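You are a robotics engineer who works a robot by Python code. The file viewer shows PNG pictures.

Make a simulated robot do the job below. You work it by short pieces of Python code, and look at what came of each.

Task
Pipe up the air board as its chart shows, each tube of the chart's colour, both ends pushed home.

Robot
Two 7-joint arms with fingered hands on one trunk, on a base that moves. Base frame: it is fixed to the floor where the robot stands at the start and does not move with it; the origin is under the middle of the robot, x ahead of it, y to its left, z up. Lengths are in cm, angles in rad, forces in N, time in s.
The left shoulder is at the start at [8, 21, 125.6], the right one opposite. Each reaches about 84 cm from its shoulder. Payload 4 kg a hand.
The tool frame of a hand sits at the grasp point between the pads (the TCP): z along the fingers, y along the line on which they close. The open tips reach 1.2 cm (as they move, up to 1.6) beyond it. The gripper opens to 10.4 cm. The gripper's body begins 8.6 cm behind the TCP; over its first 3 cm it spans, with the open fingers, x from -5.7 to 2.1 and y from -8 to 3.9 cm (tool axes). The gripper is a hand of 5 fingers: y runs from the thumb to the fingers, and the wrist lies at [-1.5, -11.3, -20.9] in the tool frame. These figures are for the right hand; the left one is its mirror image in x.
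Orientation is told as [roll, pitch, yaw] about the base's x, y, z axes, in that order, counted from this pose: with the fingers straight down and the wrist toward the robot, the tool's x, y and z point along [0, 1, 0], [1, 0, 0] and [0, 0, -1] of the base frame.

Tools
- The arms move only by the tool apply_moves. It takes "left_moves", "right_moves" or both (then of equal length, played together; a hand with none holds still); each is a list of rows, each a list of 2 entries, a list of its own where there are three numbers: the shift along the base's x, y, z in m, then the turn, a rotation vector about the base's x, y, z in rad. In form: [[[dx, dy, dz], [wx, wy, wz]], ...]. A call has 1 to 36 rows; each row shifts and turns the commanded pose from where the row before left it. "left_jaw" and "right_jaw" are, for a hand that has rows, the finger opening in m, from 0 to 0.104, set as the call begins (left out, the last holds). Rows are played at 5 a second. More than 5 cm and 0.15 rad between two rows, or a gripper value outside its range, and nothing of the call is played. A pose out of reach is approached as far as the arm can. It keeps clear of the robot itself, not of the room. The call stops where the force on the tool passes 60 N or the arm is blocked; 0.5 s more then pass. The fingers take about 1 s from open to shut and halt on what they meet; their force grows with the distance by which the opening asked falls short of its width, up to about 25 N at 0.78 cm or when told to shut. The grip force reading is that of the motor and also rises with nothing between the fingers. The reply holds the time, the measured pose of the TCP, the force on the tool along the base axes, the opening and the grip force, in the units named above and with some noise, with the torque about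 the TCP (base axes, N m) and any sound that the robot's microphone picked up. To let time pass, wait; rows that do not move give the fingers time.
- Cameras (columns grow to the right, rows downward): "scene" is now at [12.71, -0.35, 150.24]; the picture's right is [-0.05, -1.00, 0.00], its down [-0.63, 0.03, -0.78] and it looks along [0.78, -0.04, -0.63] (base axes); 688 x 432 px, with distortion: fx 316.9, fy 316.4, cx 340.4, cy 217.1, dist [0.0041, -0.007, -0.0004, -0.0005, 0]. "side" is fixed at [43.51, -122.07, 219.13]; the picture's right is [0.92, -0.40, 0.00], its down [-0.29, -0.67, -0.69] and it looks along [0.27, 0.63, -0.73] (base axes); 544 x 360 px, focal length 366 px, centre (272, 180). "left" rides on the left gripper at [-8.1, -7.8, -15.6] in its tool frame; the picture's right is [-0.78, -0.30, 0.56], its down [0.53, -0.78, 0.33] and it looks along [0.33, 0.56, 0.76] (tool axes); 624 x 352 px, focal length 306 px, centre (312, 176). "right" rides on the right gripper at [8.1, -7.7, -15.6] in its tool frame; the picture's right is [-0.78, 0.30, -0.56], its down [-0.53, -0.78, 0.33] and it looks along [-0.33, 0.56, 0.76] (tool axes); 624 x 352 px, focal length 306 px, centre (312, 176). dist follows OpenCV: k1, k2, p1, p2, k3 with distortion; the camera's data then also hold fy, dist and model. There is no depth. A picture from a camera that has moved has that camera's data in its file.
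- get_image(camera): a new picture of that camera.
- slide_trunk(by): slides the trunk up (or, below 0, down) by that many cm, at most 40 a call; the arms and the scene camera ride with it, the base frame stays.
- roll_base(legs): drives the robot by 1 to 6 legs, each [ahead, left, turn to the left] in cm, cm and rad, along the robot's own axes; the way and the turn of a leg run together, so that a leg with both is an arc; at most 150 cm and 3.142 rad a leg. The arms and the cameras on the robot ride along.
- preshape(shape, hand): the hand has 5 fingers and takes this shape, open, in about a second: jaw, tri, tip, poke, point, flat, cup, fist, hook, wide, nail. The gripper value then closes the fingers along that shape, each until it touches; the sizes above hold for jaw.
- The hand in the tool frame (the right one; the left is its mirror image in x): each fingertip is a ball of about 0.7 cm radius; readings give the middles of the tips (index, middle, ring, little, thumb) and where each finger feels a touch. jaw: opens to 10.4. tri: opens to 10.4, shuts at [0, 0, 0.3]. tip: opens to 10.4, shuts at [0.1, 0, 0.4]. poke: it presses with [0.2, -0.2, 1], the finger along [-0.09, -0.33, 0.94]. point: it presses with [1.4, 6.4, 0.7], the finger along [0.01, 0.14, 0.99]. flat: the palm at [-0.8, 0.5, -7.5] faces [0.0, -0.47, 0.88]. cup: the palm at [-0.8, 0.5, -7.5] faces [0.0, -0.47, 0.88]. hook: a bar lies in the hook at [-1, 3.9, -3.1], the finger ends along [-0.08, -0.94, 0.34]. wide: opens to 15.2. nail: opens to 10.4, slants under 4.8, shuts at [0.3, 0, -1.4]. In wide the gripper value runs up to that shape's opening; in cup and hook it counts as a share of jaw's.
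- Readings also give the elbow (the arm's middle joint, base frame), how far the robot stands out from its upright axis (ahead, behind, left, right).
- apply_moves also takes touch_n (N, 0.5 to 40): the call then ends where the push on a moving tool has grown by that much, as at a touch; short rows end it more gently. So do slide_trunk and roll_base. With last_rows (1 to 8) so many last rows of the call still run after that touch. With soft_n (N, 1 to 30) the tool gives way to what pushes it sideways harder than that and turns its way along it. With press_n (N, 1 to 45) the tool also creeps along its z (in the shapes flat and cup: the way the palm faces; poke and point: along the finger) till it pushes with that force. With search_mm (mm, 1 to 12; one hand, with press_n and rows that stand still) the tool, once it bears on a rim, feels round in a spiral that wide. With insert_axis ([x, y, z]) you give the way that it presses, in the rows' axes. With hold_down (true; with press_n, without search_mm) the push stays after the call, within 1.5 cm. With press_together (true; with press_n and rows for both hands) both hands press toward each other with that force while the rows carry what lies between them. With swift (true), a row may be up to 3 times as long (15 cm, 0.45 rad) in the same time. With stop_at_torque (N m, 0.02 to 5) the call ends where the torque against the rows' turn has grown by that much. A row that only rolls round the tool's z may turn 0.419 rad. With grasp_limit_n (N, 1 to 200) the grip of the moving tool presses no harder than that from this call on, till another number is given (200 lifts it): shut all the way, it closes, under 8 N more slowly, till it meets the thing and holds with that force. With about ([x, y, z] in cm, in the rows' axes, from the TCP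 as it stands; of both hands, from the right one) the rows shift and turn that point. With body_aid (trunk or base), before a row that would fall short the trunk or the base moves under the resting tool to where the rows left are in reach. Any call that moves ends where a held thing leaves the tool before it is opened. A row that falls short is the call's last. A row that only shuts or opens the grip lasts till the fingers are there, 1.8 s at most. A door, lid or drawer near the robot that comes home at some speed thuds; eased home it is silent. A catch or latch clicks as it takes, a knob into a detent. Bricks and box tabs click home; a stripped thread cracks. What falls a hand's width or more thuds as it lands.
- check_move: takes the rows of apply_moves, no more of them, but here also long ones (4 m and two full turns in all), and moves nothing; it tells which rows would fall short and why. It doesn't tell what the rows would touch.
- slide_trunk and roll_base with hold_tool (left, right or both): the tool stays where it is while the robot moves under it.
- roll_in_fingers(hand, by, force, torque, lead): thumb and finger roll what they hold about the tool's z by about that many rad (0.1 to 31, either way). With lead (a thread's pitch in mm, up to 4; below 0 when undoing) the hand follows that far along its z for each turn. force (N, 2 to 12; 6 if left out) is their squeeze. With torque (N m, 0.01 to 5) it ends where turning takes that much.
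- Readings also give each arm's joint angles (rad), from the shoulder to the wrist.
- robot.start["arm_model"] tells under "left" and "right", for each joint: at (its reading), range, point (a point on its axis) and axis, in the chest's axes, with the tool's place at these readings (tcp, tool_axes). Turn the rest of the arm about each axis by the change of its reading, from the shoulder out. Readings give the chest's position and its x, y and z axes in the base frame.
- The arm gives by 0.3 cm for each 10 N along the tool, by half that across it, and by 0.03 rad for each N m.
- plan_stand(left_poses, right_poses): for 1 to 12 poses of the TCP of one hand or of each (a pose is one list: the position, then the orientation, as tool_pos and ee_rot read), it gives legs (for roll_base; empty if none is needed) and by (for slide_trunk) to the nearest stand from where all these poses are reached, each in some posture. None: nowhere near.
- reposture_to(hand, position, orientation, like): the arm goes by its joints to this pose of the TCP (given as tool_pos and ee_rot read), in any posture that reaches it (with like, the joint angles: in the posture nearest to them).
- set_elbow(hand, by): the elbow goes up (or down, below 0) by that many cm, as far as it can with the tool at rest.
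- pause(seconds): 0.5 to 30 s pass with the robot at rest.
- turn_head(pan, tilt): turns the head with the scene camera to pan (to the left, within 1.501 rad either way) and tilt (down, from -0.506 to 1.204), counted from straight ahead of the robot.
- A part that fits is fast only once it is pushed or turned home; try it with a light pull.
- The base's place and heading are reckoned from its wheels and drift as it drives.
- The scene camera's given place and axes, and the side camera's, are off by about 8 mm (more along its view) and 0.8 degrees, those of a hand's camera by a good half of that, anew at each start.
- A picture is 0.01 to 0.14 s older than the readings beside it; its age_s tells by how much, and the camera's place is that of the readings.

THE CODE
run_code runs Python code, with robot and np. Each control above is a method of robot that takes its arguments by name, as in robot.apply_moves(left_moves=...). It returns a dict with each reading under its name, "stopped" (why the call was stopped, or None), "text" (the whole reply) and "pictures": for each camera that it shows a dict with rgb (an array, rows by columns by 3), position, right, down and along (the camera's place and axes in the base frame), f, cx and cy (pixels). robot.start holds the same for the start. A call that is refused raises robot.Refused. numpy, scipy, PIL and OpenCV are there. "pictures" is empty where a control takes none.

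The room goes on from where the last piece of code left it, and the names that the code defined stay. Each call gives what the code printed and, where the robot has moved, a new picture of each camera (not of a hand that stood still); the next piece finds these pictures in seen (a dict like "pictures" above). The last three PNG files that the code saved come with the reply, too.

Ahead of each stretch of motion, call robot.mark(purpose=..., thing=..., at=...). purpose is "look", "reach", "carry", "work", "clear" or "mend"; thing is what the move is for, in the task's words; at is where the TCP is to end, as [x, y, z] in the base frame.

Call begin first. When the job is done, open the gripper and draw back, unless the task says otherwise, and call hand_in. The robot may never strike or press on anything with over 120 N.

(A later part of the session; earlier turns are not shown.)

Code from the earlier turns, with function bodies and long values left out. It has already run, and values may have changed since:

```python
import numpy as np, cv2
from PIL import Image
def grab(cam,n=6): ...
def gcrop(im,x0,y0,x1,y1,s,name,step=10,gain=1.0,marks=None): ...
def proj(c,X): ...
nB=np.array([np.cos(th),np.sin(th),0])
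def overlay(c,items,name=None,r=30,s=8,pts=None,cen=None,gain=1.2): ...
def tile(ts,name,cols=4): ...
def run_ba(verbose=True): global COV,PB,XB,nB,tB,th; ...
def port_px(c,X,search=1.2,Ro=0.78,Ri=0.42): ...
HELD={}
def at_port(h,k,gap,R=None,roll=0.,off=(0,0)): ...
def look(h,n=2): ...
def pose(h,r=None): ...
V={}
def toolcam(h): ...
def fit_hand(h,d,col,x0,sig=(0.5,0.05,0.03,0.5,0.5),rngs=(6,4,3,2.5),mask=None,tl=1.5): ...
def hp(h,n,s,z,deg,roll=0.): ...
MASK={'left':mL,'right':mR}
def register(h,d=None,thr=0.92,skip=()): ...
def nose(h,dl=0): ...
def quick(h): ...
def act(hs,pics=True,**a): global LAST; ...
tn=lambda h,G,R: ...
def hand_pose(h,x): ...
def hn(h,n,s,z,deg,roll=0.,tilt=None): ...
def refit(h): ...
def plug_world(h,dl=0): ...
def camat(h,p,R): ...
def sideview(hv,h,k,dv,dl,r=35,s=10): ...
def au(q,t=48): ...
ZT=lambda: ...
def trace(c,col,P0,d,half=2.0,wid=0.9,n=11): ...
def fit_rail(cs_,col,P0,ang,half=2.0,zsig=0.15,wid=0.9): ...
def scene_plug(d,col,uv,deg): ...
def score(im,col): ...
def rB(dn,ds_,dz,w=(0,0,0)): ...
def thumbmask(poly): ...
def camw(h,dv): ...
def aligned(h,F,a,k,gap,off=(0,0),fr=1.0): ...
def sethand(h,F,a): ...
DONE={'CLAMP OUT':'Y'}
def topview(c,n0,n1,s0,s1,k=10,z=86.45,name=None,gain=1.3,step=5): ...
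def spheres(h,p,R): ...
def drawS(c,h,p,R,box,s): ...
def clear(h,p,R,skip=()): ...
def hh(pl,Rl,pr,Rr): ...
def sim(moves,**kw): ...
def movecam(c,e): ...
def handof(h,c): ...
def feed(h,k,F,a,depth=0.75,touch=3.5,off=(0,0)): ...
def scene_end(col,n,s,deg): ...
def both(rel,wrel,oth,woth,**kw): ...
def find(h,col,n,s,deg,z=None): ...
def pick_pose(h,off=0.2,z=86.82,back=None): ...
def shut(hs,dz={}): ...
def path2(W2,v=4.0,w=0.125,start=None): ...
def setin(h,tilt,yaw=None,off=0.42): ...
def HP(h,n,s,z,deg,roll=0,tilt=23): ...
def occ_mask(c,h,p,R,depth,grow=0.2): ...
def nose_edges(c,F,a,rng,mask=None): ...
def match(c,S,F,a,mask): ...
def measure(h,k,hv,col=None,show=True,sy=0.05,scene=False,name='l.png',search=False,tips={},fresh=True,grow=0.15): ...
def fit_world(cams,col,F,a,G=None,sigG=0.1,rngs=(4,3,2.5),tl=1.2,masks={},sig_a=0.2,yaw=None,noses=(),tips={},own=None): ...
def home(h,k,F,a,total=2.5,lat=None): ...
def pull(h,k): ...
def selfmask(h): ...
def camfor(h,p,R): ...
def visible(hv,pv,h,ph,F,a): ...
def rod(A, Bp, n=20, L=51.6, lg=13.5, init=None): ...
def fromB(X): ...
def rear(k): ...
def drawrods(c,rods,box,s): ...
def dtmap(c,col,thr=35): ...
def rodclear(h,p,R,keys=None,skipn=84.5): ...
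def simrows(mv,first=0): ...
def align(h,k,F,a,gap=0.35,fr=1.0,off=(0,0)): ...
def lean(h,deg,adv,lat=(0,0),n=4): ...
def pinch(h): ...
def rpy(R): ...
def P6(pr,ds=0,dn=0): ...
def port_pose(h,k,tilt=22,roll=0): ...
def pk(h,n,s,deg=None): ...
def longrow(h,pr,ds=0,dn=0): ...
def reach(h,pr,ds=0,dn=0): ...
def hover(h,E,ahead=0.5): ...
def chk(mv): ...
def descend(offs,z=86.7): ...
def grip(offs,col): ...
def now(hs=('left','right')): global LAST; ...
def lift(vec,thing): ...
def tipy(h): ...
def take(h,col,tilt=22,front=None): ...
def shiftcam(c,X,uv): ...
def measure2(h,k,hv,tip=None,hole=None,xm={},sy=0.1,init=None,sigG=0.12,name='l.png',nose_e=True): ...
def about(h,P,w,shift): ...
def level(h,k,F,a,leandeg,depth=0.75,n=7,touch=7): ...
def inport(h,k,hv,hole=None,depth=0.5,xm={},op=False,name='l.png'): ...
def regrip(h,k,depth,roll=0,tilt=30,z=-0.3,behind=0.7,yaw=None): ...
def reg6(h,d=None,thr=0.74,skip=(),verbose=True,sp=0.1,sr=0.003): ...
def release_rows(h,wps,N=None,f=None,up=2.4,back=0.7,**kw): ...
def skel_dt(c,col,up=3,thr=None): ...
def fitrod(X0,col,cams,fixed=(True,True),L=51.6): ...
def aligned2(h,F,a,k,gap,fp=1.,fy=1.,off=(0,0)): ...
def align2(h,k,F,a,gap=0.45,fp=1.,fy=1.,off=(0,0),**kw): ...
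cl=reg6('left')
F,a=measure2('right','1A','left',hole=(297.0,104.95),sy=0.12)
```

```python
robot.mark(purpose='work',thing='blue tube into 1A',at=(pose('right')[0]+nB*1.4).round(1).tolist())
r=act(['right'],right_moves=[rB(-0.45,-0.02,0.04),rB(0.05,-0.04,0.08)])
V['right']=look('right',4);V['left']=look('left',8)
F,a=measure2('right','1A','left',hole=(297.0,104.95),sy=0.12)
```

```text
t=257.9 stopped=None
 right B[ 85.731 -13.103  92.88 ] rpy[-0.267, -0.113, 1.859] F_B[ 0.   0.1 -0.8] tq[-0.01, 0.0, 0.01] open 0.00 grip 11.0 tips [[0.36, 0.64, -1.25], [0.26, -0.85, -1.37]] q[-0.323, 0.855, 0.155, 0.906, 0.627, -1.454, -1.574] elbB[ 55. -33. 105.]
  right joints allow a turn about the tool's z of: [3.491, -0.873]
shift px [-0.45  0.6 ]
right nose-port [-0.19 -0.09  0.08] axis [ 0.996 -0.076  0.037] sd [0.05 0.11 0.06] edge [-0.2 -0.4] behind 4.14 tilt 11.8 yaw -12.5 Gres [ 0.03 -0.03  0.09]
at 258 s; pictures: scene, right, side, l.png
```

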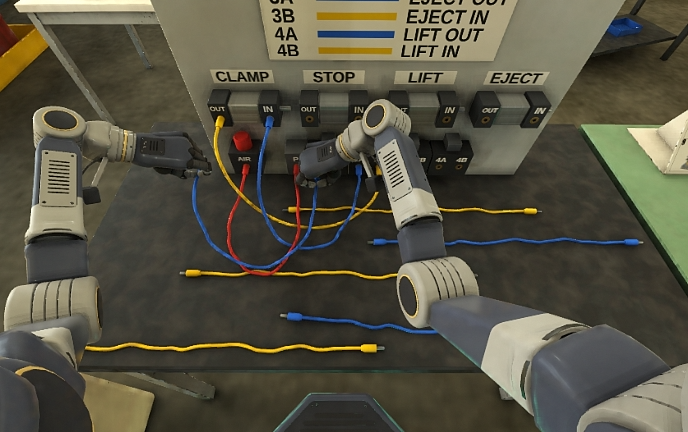

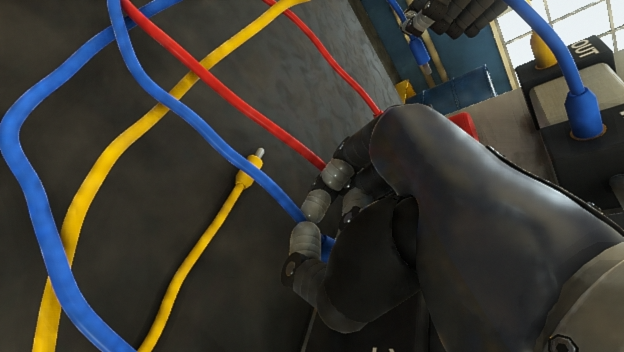

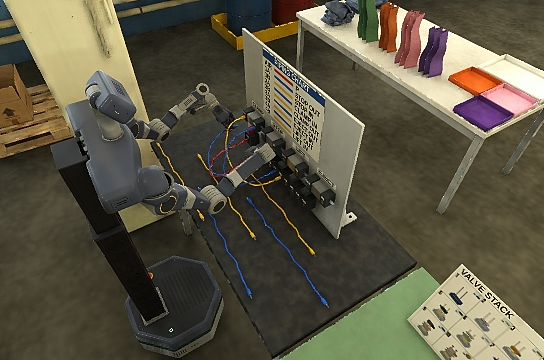

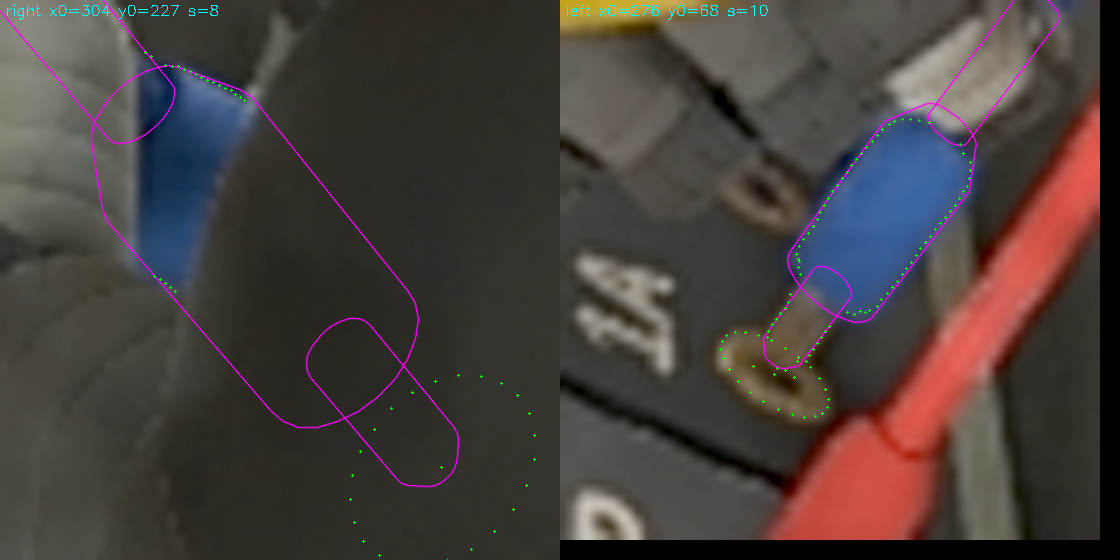

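```python
r=act(['right'],right_moves=[rB(0.15,0.03,-0.01)]+[rB(0.27,0,0)]*3,touch_n=3.5)
V['right']=look('right',4);V['left']=look('left',8)
F,a=measure2('right','1A','left',hole=(297.0,104.95),sy=0.12)
```

```text
t=259.5 stopped=stopped in row 4 (right hand): the force on the tool changed by as much as was asked; the commanded pose now lies on the row's line, as far along as the tool got
 right B[ 86.325 -12.974  93.   ] rpy[-0.267, -0.113, 1.859] F_B[-2.6  0.8 -0.6] tq[0.0, 0.0, -0.03] open 0.00 grip 20.0 tips [[0.36, 0.64, -1.25], [0.26, -0.85, -1.37]] q[-0.316, 0.883, 0.154, 0.853, 0.627, -1.438, -1.588] elbB[ 55. -33. 106.]
  right joints allow a turn about the tool's z of: [3.491, -0.698]
  stopped in row 4 (right hand): the force on the tool changed by as much as was asked; the commanded pose now lies on the row's line, as far along as the tool got
shift px [-0.41  0.4 ]
right nose-port [0.36 0.08 0.05] axis [ 0.997 -0.076  0.033] sd [0.05 0.13 0.07] edge [-0.3 -0.4] behind 3.99 tilt 11.9 yaw -12.4 Gres [ 0.03 -0.05  0.08]
at 260 s; pictures: scene, right, side, l.png
```

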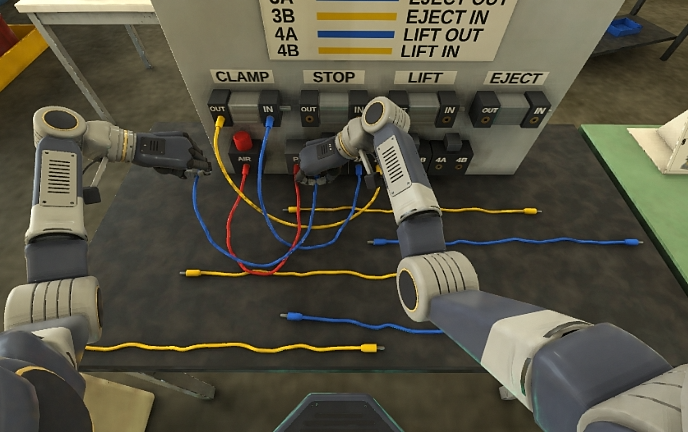

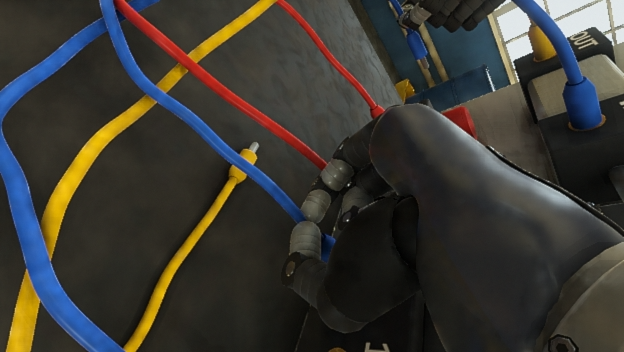

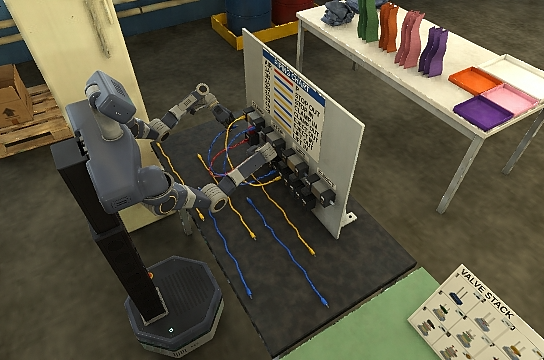

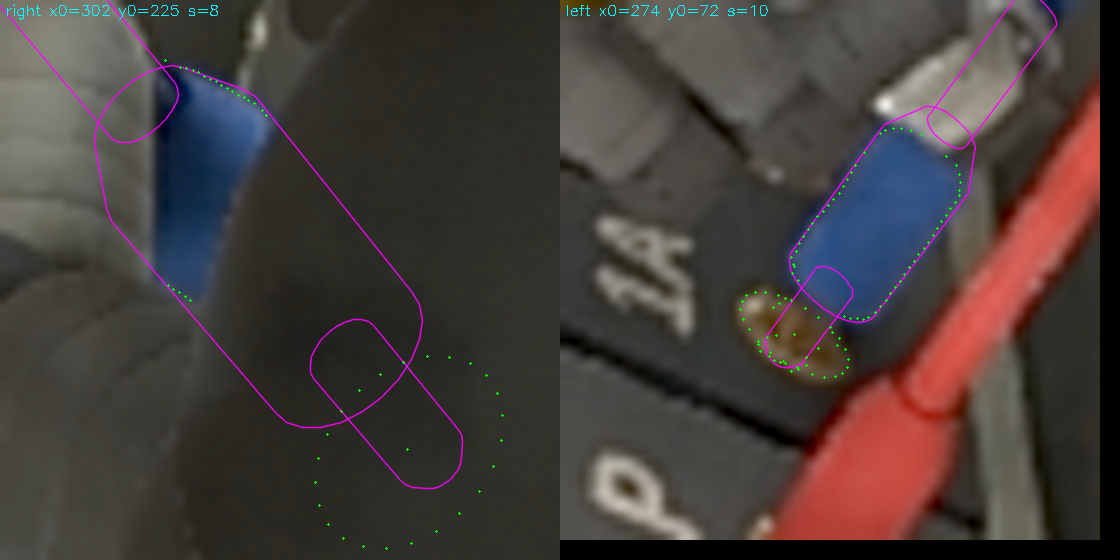

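```python
ok=home('right','1A',F,a);print(ok)
if ok: r=pull('right','1A')
F,a,M=inport('right','1A','left',hole=(297.0,104.95),depth=1.35 if ok else 0.8)
```

```text
t=262.1 stopped=None
 right B[ 87.856 -13.219  93.02 ] rpy[-0.266, -0.112, 1.867] F_B[-22.8  -1.8   2.4] tq[0.12, -0.36, -0.09] open 0.00 grip 24.4 tips [[0.39, 0.61, -1.41], [0.29, -0.92, -1.49]] q[-0.291, 0.967, 0.154, 0.7, 0.632, -1.403, -1.642] elbB[ 57. -33. 107.]
  left_mean force: [0.39, 0.28, -0.14]
  right_mean force: [-22.26, -4.31, 2.27]
  right_touch: [None, None, None, [-3.65, 0.27, -4.5], [-0.31, -0.65, -1.2]]
  right joints allow a turn about the tool's z of: [3.142, -0.349]
  heard: snap
True
t=263.4 stopped=None
 right B[ 87.14  -13.422  92.96 ] rpy[-0.271, -0.112, 1.856] F_B[ 6.4  0.7 -0.7] tq[0.02, 0.07, 0.01] open 0.00 grip 25.4 tips [[0.4, 0.61, -1.26], [0.35, -0.82, -1.39]] q[-0.304, 0.899, 0.152, 0.836, 0.63, -1.436, -1.597] elbB[ 56. -33. 106.]
  left_mean force: [-0.19, 0.08, -0.07]
  right_mean force: [5.03, 1.36, -0.33]
  right joints allow a turn about the tool's z of: [3.491, -0.698]
shift px [-0.13  1.06]
right depth 1.33 axis [1.    0.021 0.019] rear [-2.79 -0.07 -0.06] tips mid [-4.38 -0.05  0.16] edge [-0.2 -0.3]
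at 263 s; pictures: scene, right, side, l.png
```

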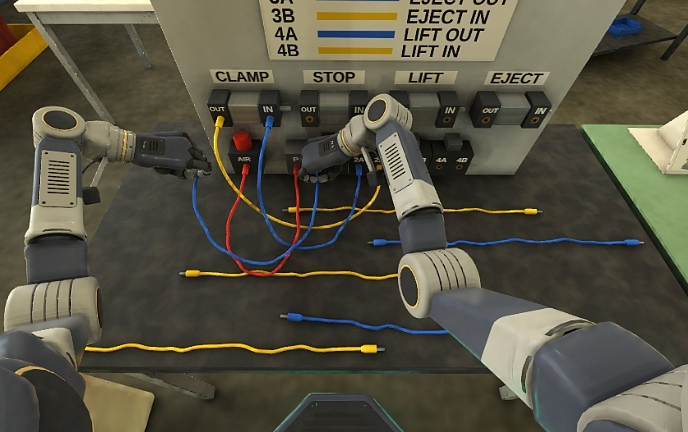

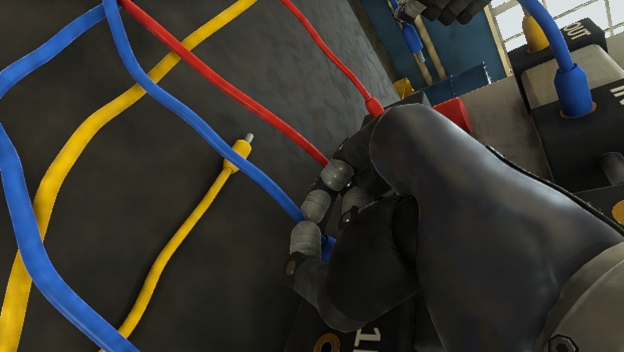

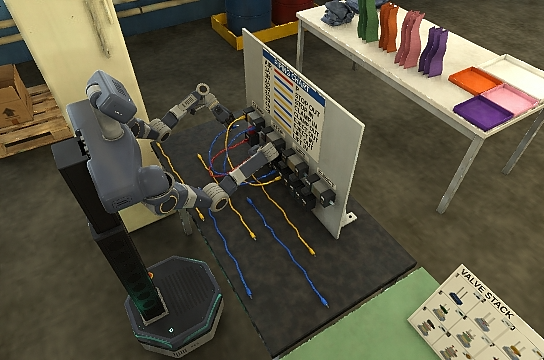

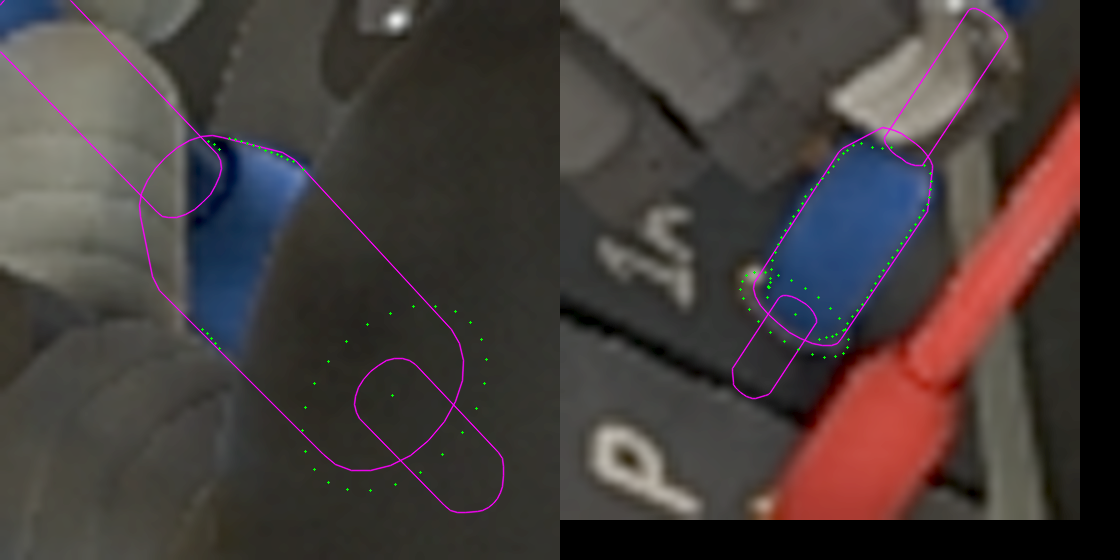

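```python
DONE['1A']='B'
V['left']=look('left',3);im=take('left','B');Image.fromarray(np.hstack([im,gcrop(V['left']['rgb'],250,170,370,290,4,None,gain=1.5)])).save('l.png')
k='STOP OUT'
for ro in (0,-10,10):
    ph=at_port('left',k,-1.4,roll=np.radians(ro));print(ro,clear('left',*ph).round(1),rodclear('left',*ph),reach('left',ph)[:150])
pl=at_port('left',k,2.0,roll=np.radians(0))
for n_,s_,z_,ro in [(84,-30,108,20),(84,-30,104,20),(84,-28,104,10),(82,-30,102,10),(84,-28,102,20),(84,-27,101,10),(84,-32,110,25)]:
    pv=HP('right',n_,s_,z_,0,ro,22)
    print(n_,s_,z_,ro,visible('right',pv,'left',pl,PB['ports'][k]-nB*3.4,nB),clear('right',*pv).round(1).min(),rodclear('right',*pv),'%.1f'%hh(*pl,*pv))
```

```text
left in hand: tilt,yaw [17.2 -1.7] y,off,front,edge [-0.19  0.38  4.07 -0.26]
0 [ 9.5 14.7 13.9  8.3  0.9  5.1 21.  13.  18.   4.2 15.1 18.5 13.  12.5] {'Y1': 13.0, '2A': 4.3, 'red': 13.3} every row is in reach
-10 [ 9.5 14.1 13.4  8.4  1.   5.1 21.  12.  18.3  3.7 15.5 18.  12.8 12.6] {'Y1': 12.0, '2A': 3.6, 'red': 13.2} every row is in reach
10 [ 9.4 15.2 14.4  8.2  0.5  5.1 20.9 14.  17.6  4.7 14.7 19.1 13.1 12.3] {'Y1': 14.1, '2A': 4.8, 'red': 13.5} every row is in reach
84 -30 108 20 ([1, 1, 1, 1, 1, 0], array([331., 118.]), 'dist 33 elev 15 az 29') 3.7 {'Y1': 13.5, '2A': 14.9, 'red': 23.4} 9.7
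84 -30 104 20 ([1, 1, 1, 1, 1, 1], array([366., 101.]), 'dist 32 elev 8 az 29') 3.2 {'Y1': 9.7, '2A': 11.4, 'red': 21.1} 10.0
84 -28 104 10 ([0, 1, 1, 1, 1, 0], array([396., 104.]), 'dist 29 elev 12 az 32') 3.2 {'Y1': 9.5, '2A': 10.4, 'red': 19.1} 7.8
82 -30 102 10 ([1, 1, 1, 1, 1, 0], array([422., 100.]), 'dist 32 elev 7 az 33') 5.2 {'Y1': 8.3, '2A': 9.9, 'red': 19.8} 10.4
84 -28 102 20 ([1, 1, 1, 1, 1, 1], array([388., 102.]), 'dist 30 elev 4 az 30') 3.2 {'Y1': 7.4, '2A': 8.8, 'red': 18.4} 8.8
84 -27 101 10 ([1, 1, 1, 1, 1, 0], array([430.,  98.]), 'dist 28 elev 6 az 33') 3.2 {'Y1': 6.5, '2A': 7.4, 'red': 16.7} 7.6
84 -32 110 25 ([1, 1, 1, 1, 1, 1], array([302., 124.]), 'dist 35 elev 16 az 27') 4.7 {'Y1': 15.9, '2A': 17.6, 'red': 26.4} 12.3
at 263 s; pictures: scene, side, l.png
```

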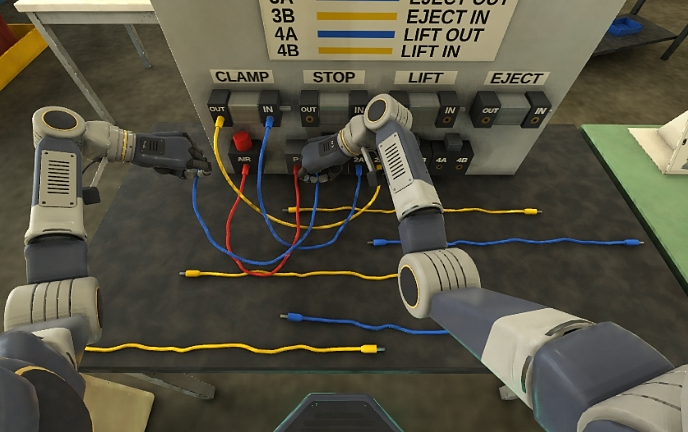

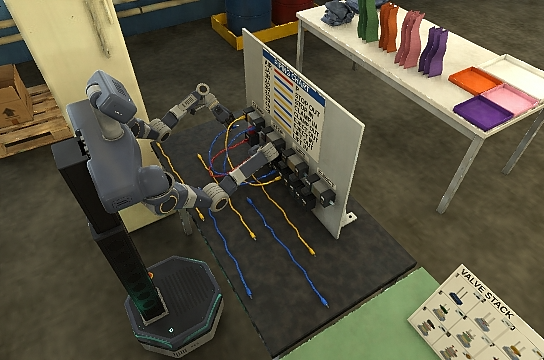

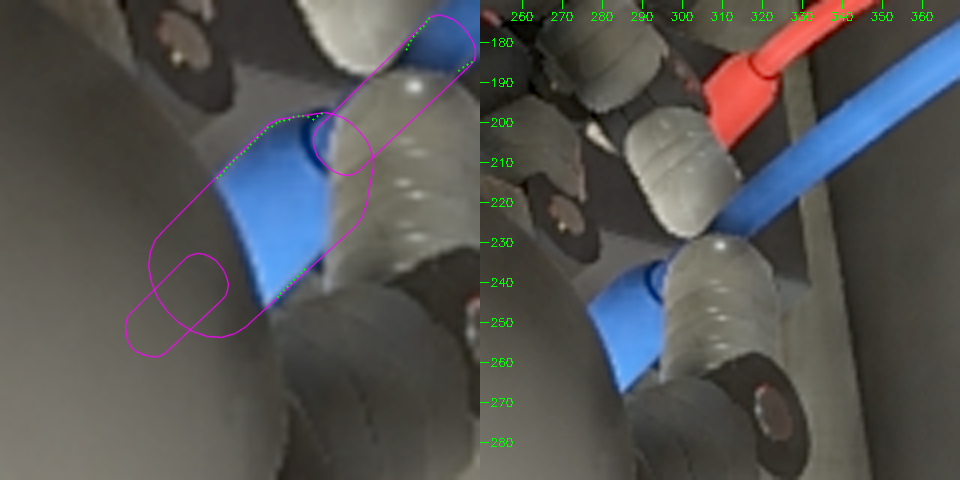

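```python
pv=HP('right',83.5,-31,104,0,18,22)
mv=both('right',[HP('right',83.5,-20,100,0,12,20),pv],'left',[HP('left',78,10.5,106,0,-10,25),HP('left',77,1,112,0,-5,26),HP('left',80,-9,110.5,0,0,22),pl],v=3.0,w=0.08)
simrows(mv);t=chk(mv)
```

```text
right board 0.1 table 7.5 plugs 0.5 rods {'Y1': (7.5, 7), '2A': (4.9, 0), 'red': (2.1, 0)} step 2.1 0.054
left board 3.7 table 12.7 plugs 5.3 rods {'Y1': (3.4, 1), '2A': (4.8, 12), 'red': (8.6, 0)} step 3.4 0.041
hands 10.9; 14 rows: every row is in reach
at 263 s; pictures: scene, side
```

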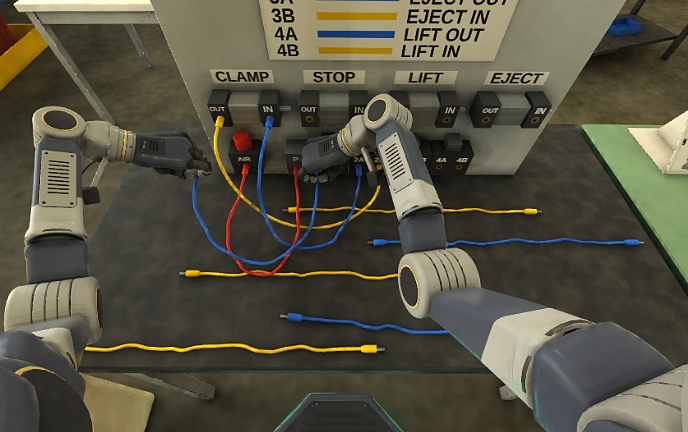

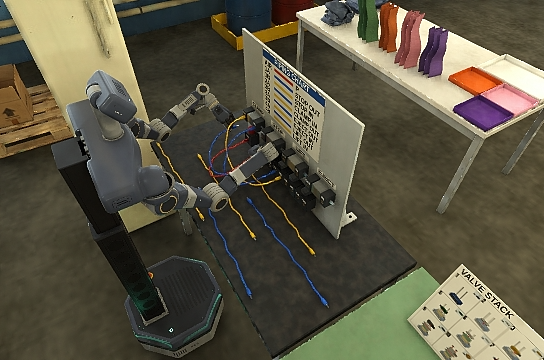

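```python
robot.mark(purpose='carry',thing='blue tube to STOP OUT',at=pl[0].round(1).tolist())
r=act(['left','right'],**mv,right_jaw=0.013,grasp_limit_n=25)
F,a=measure('left','STOP OUT','right',search=True,sy=0.1)
reg6('left',skip=('STOP OUT',));reg6('right');
```

```text
t=267.4 stopped=None
 left B[ 84.11  -13.067 106.7  ] rpy[0.304, -0.003, -1.463] F_B[-0.3  0.3  1.1] tq[-0.03, -0.02, -0.01] open 0.00 grip 10.7 tips [[-0.52, 0.55, -1.35], [-0.37, -0.92, -1.46]] q[0.321, 1.058, -0.691, 1.328, 1.159, -1.564, -1.077] elbB[ 58.  12. 110.]
 right B[ 84.204 -30.398 103.01 ] rpy[-0.383, -0.318, 1.72] F_B[-0.5  0.4 -0.2] tq[-0.05, 0.0, -0.04] open 1.40 grip 0.1 tips [[0.27, 1.39, -1.37], [0.19, -1.35, -1.46]] q[-0.023, 0.749, 0.319, 1.349, 0.834, -1.801, -1.567] elbB[ 54. -39. 103.]
  left joints allow a turn about the tool's z of: [2.094, -4.538]
  right joints allow a turn about the tool's z of: [5.061, -2.094]
search [ 5.6 20.   2.6  4.4]
left nose-port [-1.98 -1.29 -0.48] axis [ 0.968 -0.181 -0.176] sd [0.07 0.18 0.05] edge [-0.2 -0.2] behind 4.18 tilt 27.7 yaw 8.7 Gres [-0.18 -0.01  0.34]
left reg 4 rings 0 plugs dB [0.03 0.11 0.03] mrad [ 0.3 -1.3  0.8]
right reg 2 rings 5 plugs dB [0.06 0.14 0.03] mrad [ 1.4 -1.1 -0.2]
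at 267 s; pictures: scene, right, left, side, l.png
```

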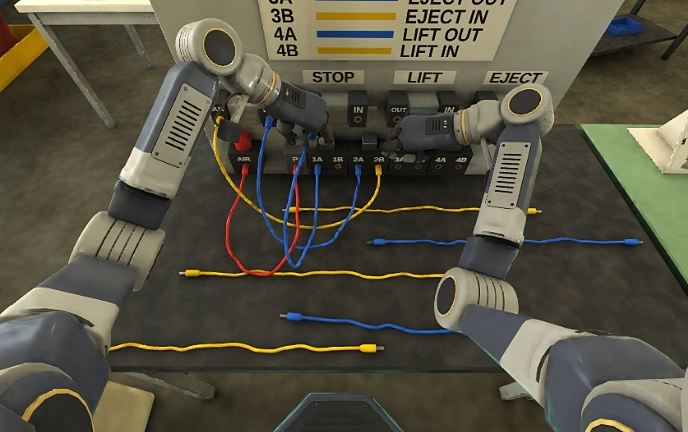

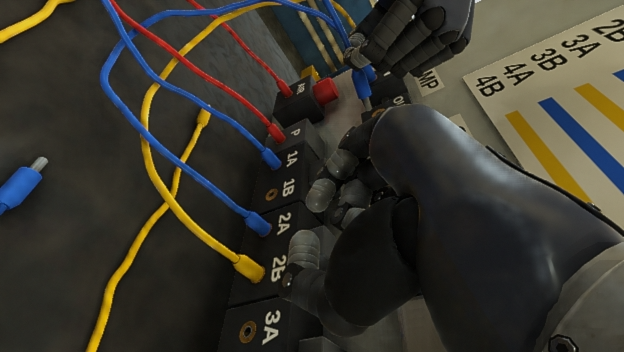

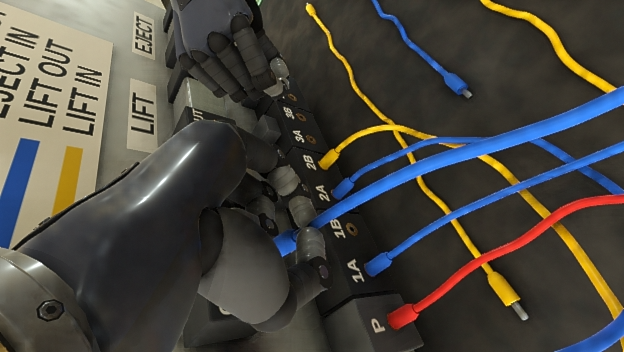

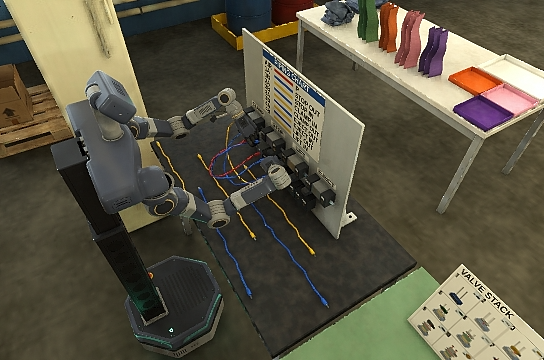

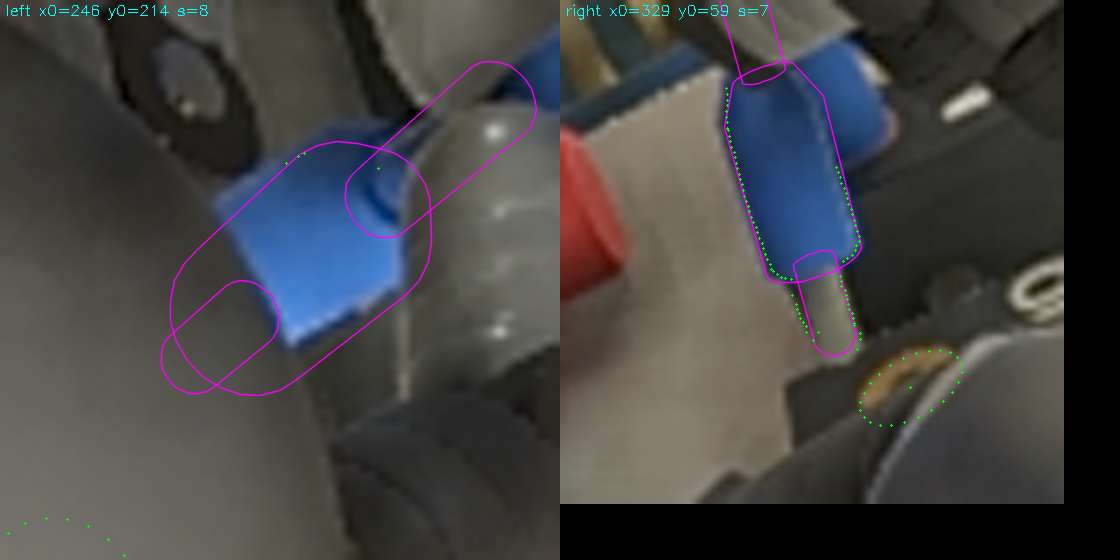

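```python
def wide(h,k,hv,col=None,ty=(-8,45),yy=(-25,32),fresh=True,hole=None,xm={},tip=None,sigG=0.12,sy=0.4,name='l.png',nose_e=True):
    col=col or HELD[h]['col']
    if fresh: V[h]=look(h,3);V[hv]=look(hv,6)
    cams={h:reg6(h,skip=(k,),verbose=False),hv:reg6(hv,verbose=False)}
    if hole is not None: cams[hv]=shiftcam(cams[hv],PB['ports'][k],hole)
    p,R=handof(h,cams[h]);H=HELD[h];F0=p+R@H['F'];G=p+R@hand_pose(h,np.r_[H['x'][:4],0])[0]
    masks={q:(MASK[h] if q==h else occ_mask(c,h,p,R,np.linalg.norm(F0-c['position'])-0.3,0.15)) for q,c in cams.items()}
    S={q:score(c['rgb'],col) for q,c in cams.items()};L=[]
    for t in np.arange(*ty,3.):
        for yw in np.arange(*yy,3.):
            for fr in H['x'][4]+np.array([-.15,.15]):
                Ft,at=hand_pose(h,np.r_[np.radians([t,yw]),H['x'][2:4],fr]);L.append((sum(match(c,S[q],p+R@Ft,R@at,masks[q]) for q,c in cams.items()),t,yw,fr))
    L.sort(reverse=True);print('search',np.round(L[:3],1).tolist())
    return measure2(h,k,hv,init=list(L[0][1:3]),sy=sy,hole=hole,xm=xm,tip=tip,sigG=sigG,name=name,nose_e=nose_e)
F,a=wide('left','STOP OUT','right')
V['scene']=grab('scene',8);cs=reg6('scene',thr=0.85)
tile([overlay(cs,[(F,a)],r=20,s=14,gain=1.4,cen=proj(cs,F)[0]),gcrop(V['left']['rgb'],250,170,390,290,5,None,gain=1.5)],'a.png')
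```

```text
search [[6.4, 19.0, 11.0, 4.2], [6.2, 19.0, 8.0, 4.2], [6.1, 19.0, 14.0, 4.2]]
left nose-port [-2.16 -1.65 -0.39] axis [ 0.956 -0.258 -0.138] sd [0.04 0.05 0.04] edge [-0.2 -0.6] behind 4.09 tilt 25.6 yaw 13.1 Gres [-0.11  0.03  0.22]
scene reg 7 rings 0 plugs dB [ 0.   -0.02 -0.01] mrad [ 0.2 -0.3  0.5]
at 267 s; pictures: l.png, a.png
```

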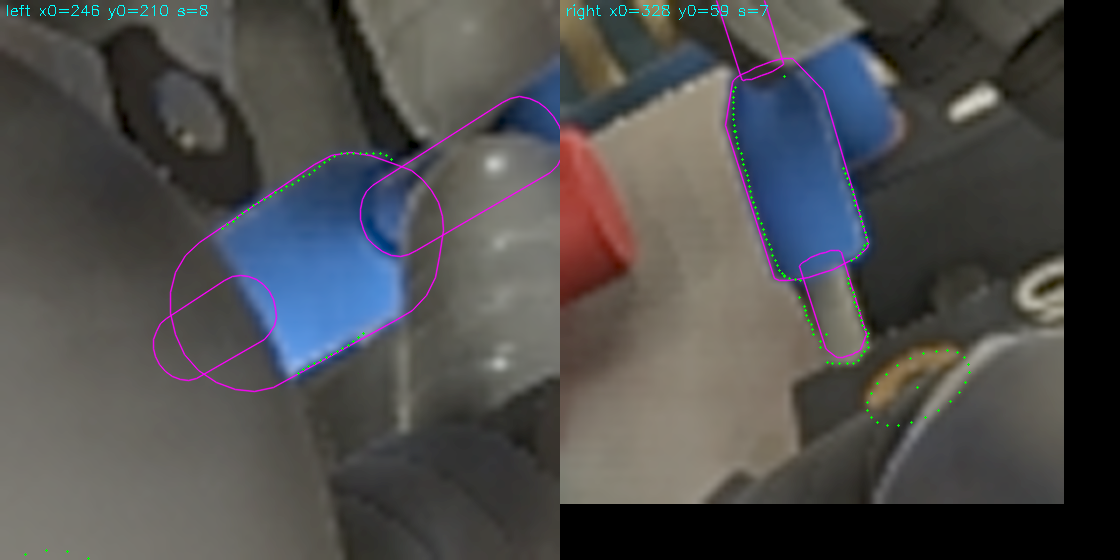

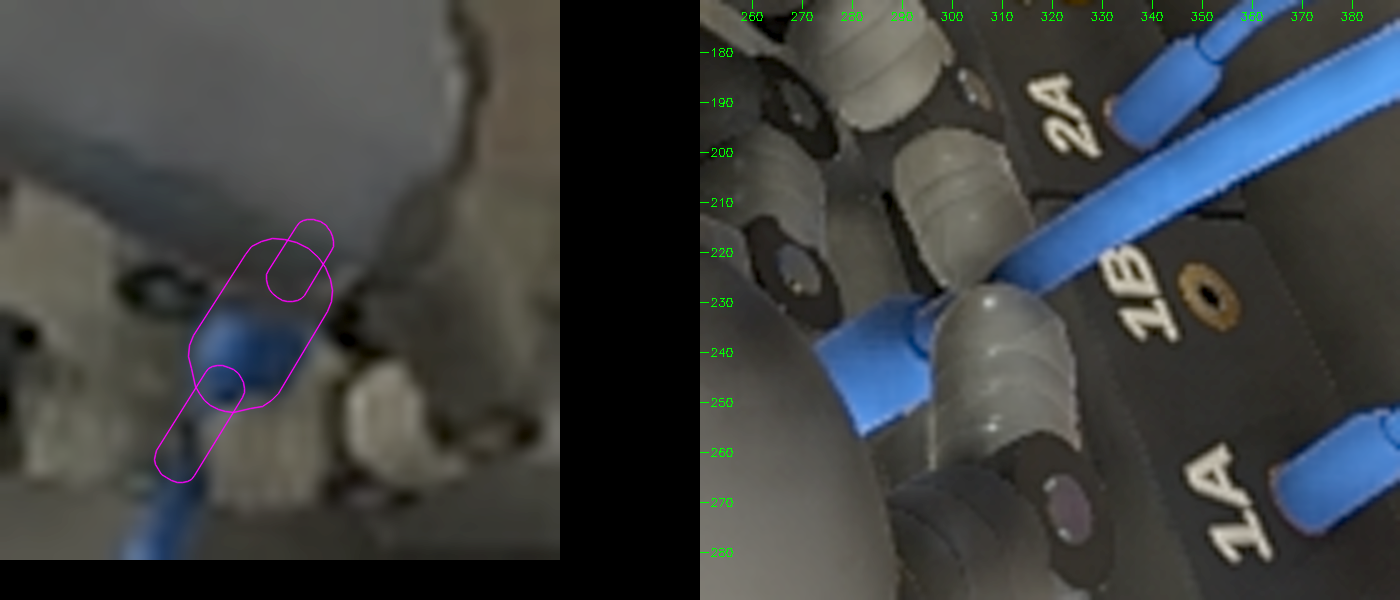

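```python
r=align2('left','STOP OUT',F,a,gap=0.7,fp=0.7,fy=0.9)
F,a=wide('left','STOP OUT','right')
```

```text
axis after [ 0.999 -0.025 -0.043] clear at home [ 9.4 15.  14.3  8.2  0.9  5.2]
t=269.1 stopped=None
 left B[ 85.404 -12.481 106.82 ] rpy[0.397, -0.01, -1.229] F_B[-0.6  0.7  0.5] tq[0.01, 0.03, -0.02] open 0.00 grip 11.6 tips [[-0.52, 0.55, -1.35], [-0.37, -0.92, -1.46]] q[0.356, 1.0, -0.74, 1.47, 0.965, -1.442, -0.859] elbB[ 57.  12. 108.]
  left joints allow a turn about the tool's z of: [2.443, -4.189]
search [[5.0, 22.0, 11.0, 4.2], [4.8, 22.0, 14.0, 4.2], [4.8, 22.0, 14.0, 3.9]]
left nose-port [-0.62 -0.24 -0.06] axis [ 0.995 -0.067 -0.068] sd [0.05 0.05 0.03] edge [-0.2 -0.2] behind 4.18 tilt 26.9 yaw 15.2 Gres [-0.11  0.1   0.16]
at 269 s; pictures: scene, left, side, l.png
```

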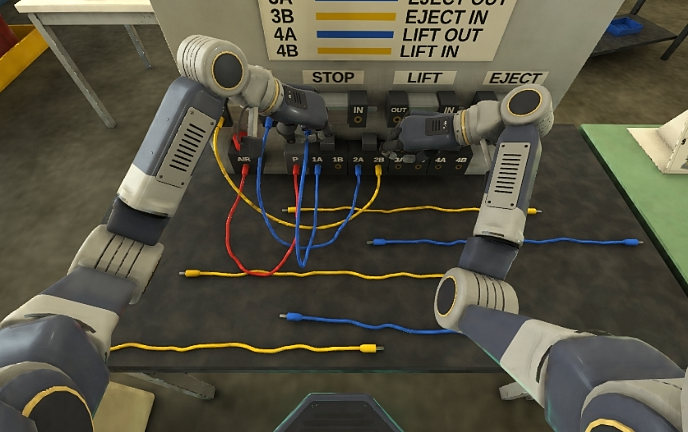

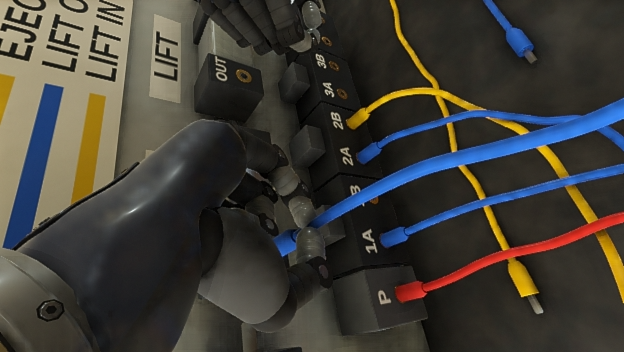

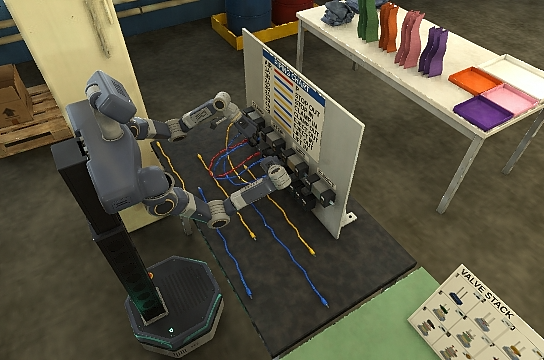

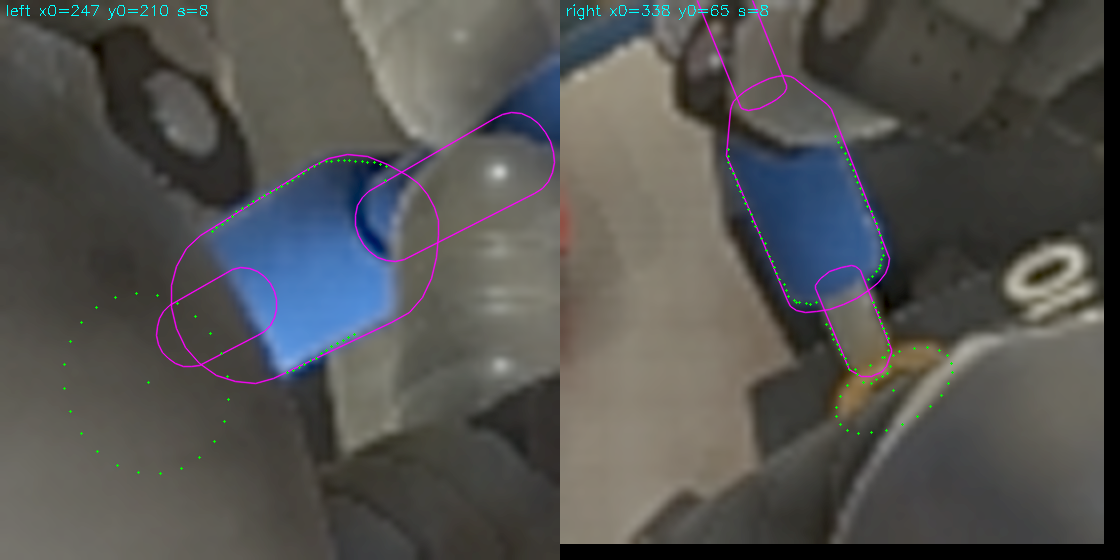

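```python
robot.mark(purpose='work',thing='blue tube into STOP OUT',at=(pose('left')[0]+nB*2).round(1).tolist())
r=act(['left'],left_moves=[rB(0.2,0.22,0.07),rB(0.2,0,0)])
V['left']=look('left',3);V['right']=look('right',6)
F,a=measure2('left','STOP OUT','right',sy=0.4)
```

```text
t=269.8 stopped=None
 left B[ 85.922 -12.392 106.76 ] rpy[0.397, -0.01, -1.229] F_B[-0.5 -0.5 -0.5] tq[0.02, -0.05, -0.01] open 0.00 grip 11.3 tips [[-0.52, 0.55, -1.35], [-0.37, -0.92, -1.46]] q[0.354, 1.007, -0.737, 1.449, 0.97, -1.438, -0.871] elbB[ 57.  12. 109.]
  left joints allow a turn about the tool's z of: [2.269, -4.189]
left nose-port [-0.19  0.04 -0.  ] axis [ 0.997 -0.044 -0.058] sd [0.05 0.05 0.03] edge [-0.2 -0. ] behind 4.19 tilt 26.3 yaw 13.9 Gres [-0.09  0.04  0.16]
at 270 s; pictures: scene, left, side, l.png
```

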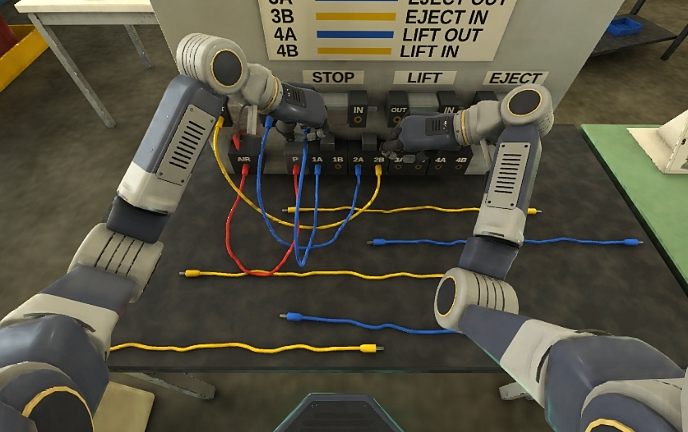

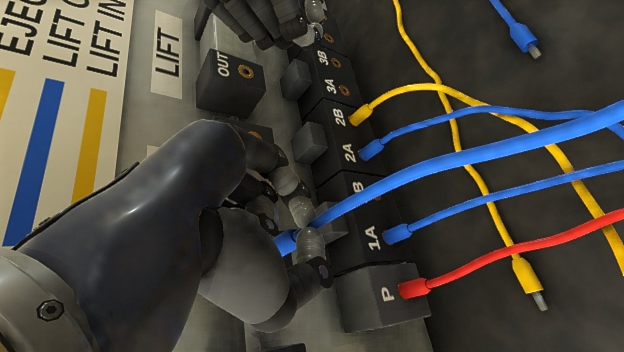

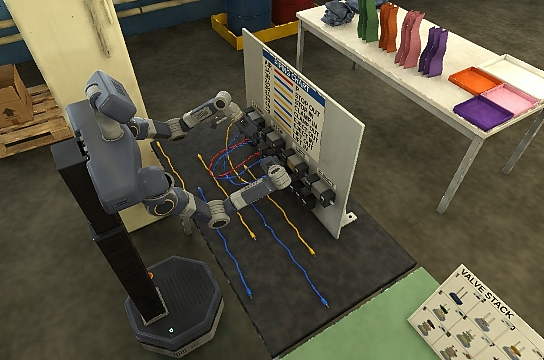

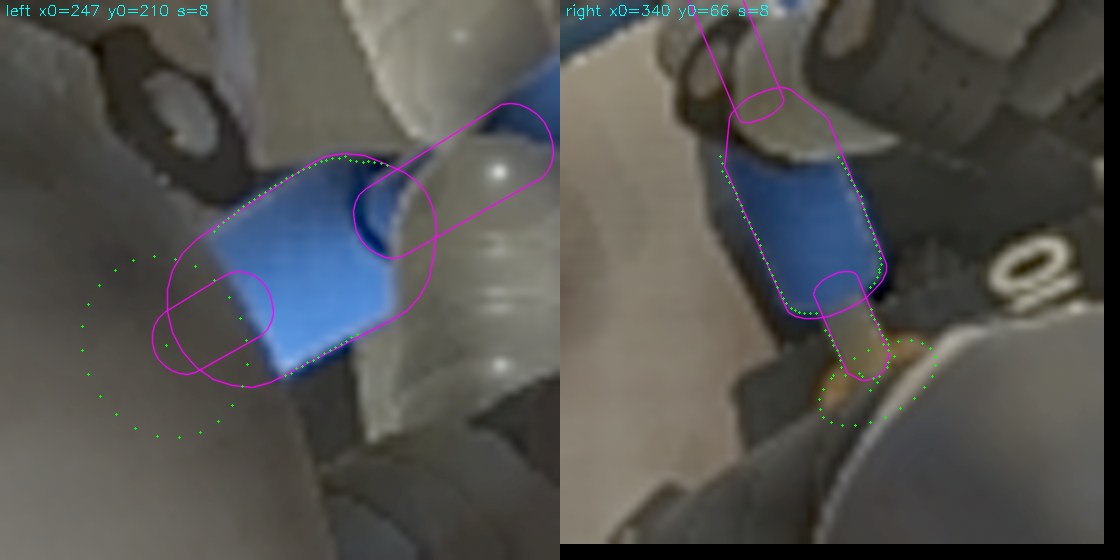

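```python
r=act(['left'],left_moves=[rB(0.15,-0.01,0.02)]+[rB(0.27,0,0)]*3,touch_n=3.5)
V['left']=look('left',3);V['right']=look('right',6)
F,a=measure2('left','STOP OUT','right',sy=0.4,nose_e=False)
```

```text
t=271.4 stopped=stopped in row 4 (left hand): the force on the tool changed by as much as was asked; the commanded pose now lies on the row's line, as far along as the tool got
 left B[ 86.631 -12.371 106.73 ] rpy[0.397, -0.01, -1.231] F_B[-3.6  0.3  0. ] tq[-0.02, -0.03, -0.02] open 0.00 grip 19.1 tips [[-0.4, 0.55, -1.33], [-0.3, -0.88, -1.54]] q[0.34, 1.019, -0.731, 1.412, 0.974, -1.424, -0.888] elbB[ 57.  12. 109.]
  left joints allow a turn about the tool's z of: [2.269, -4.189]
  stopped in row 4 (left hand): the force on the tool changed by as much as was asked; the commanded pose now lies on the row's line, as far along as the tool got
left nose-port [0.41 0.03 0.03] axis [ 0.998 -0.046 -0.038] sd [0.05 0.06 0.06] edge [-0.2 -0.2] behind 4.07 tilt 25.1 yaw 13.8 Gres [-0.1   0.09  0.16]
at 272 s; pictures: scene, left, side, l.png
```

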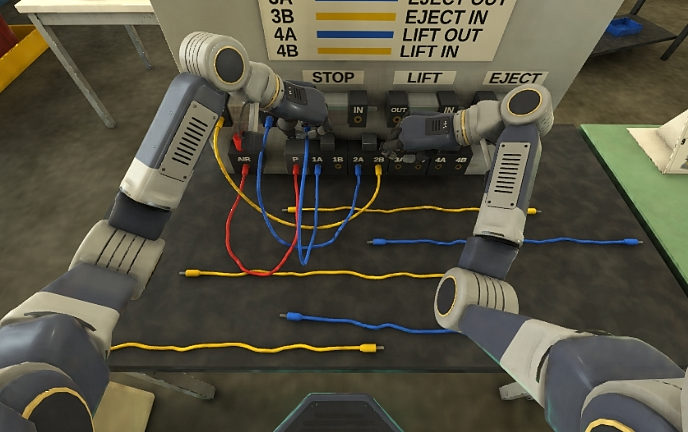

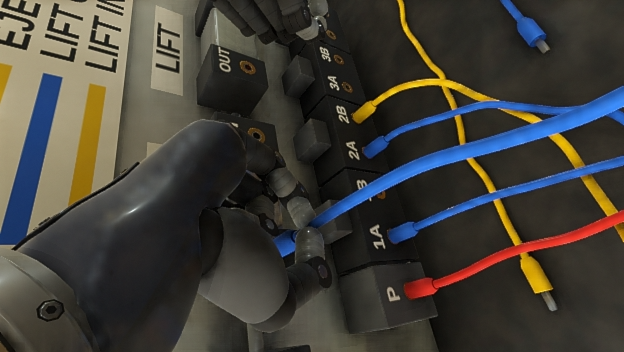

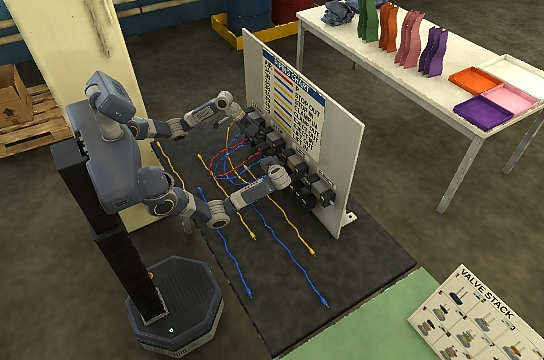

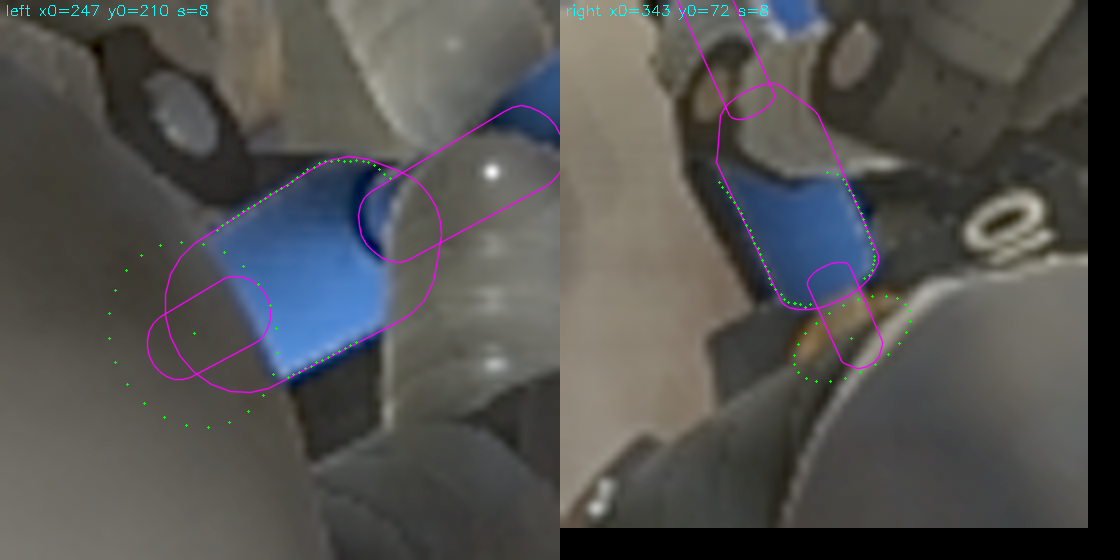

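```python
ok=home('left','STOP OUT',F,a);print(ok)
if ok: r=pull('left','STOP OUT')
F,a,M=inport('left','STOP OUT','right',depth=1.35 if ok else 0.8)
```

```text
t=274.1 stopped=None
 left B[ 88.262 -12.7   106.44 ] rpy[0.391, -0.006, -1.238] F_B[-25.6   1.   -1.7] tq[0.07, -0.25, 0.04] open 0.21 grip 25.1 tips [[-0.41, 0.48, -1.4], [-0.38, -0.89, -1.57]] q[0.3, 1.058, -0.719, 1.293, 0.991, -1.391, -0.942] elbB[ 58.  11. 110.]
  left_mean force: [-23.64, -2.94, -1.95]
  right_mean force: [0.31, 0.11, 0.35]
  left joints allow a turn about the tool's z of: [1.745, -3.84]
  heard: snap
True
t=275.5 stopped=None
 left B[ 87.151 -12.413 106.6  ] rpy[0.399, -0.009, -1.228] F_B[ 8.4 -0.7 -0.6] tq[0.01, 0.06, 0.04] open 0.00 grip 25.4 tips [[-0.42, 0.56, -1.3], [-0.25, -0.88, -1.47]] q[0.333, 1.021, -0.723, 1.398, 0.967, -1.421, -0.895] elbB[ 58.  12. 109.]
  left_mean force: [7.16, -0.06, 0.07]
  right_mean force: [-0.13, -0.05, 0.11]
  left joints allow a turn about the tool's z of: [2.269, -4.189]
left depth 1.06 axis [ 1.    -0.012 -0.001] rear [-3.06  0.1   0.02] tips mid [-4.59  0.12  0.25] edge [-0.3 -0.2]
at 276 s; pictures: scene, left, side, l.png
```

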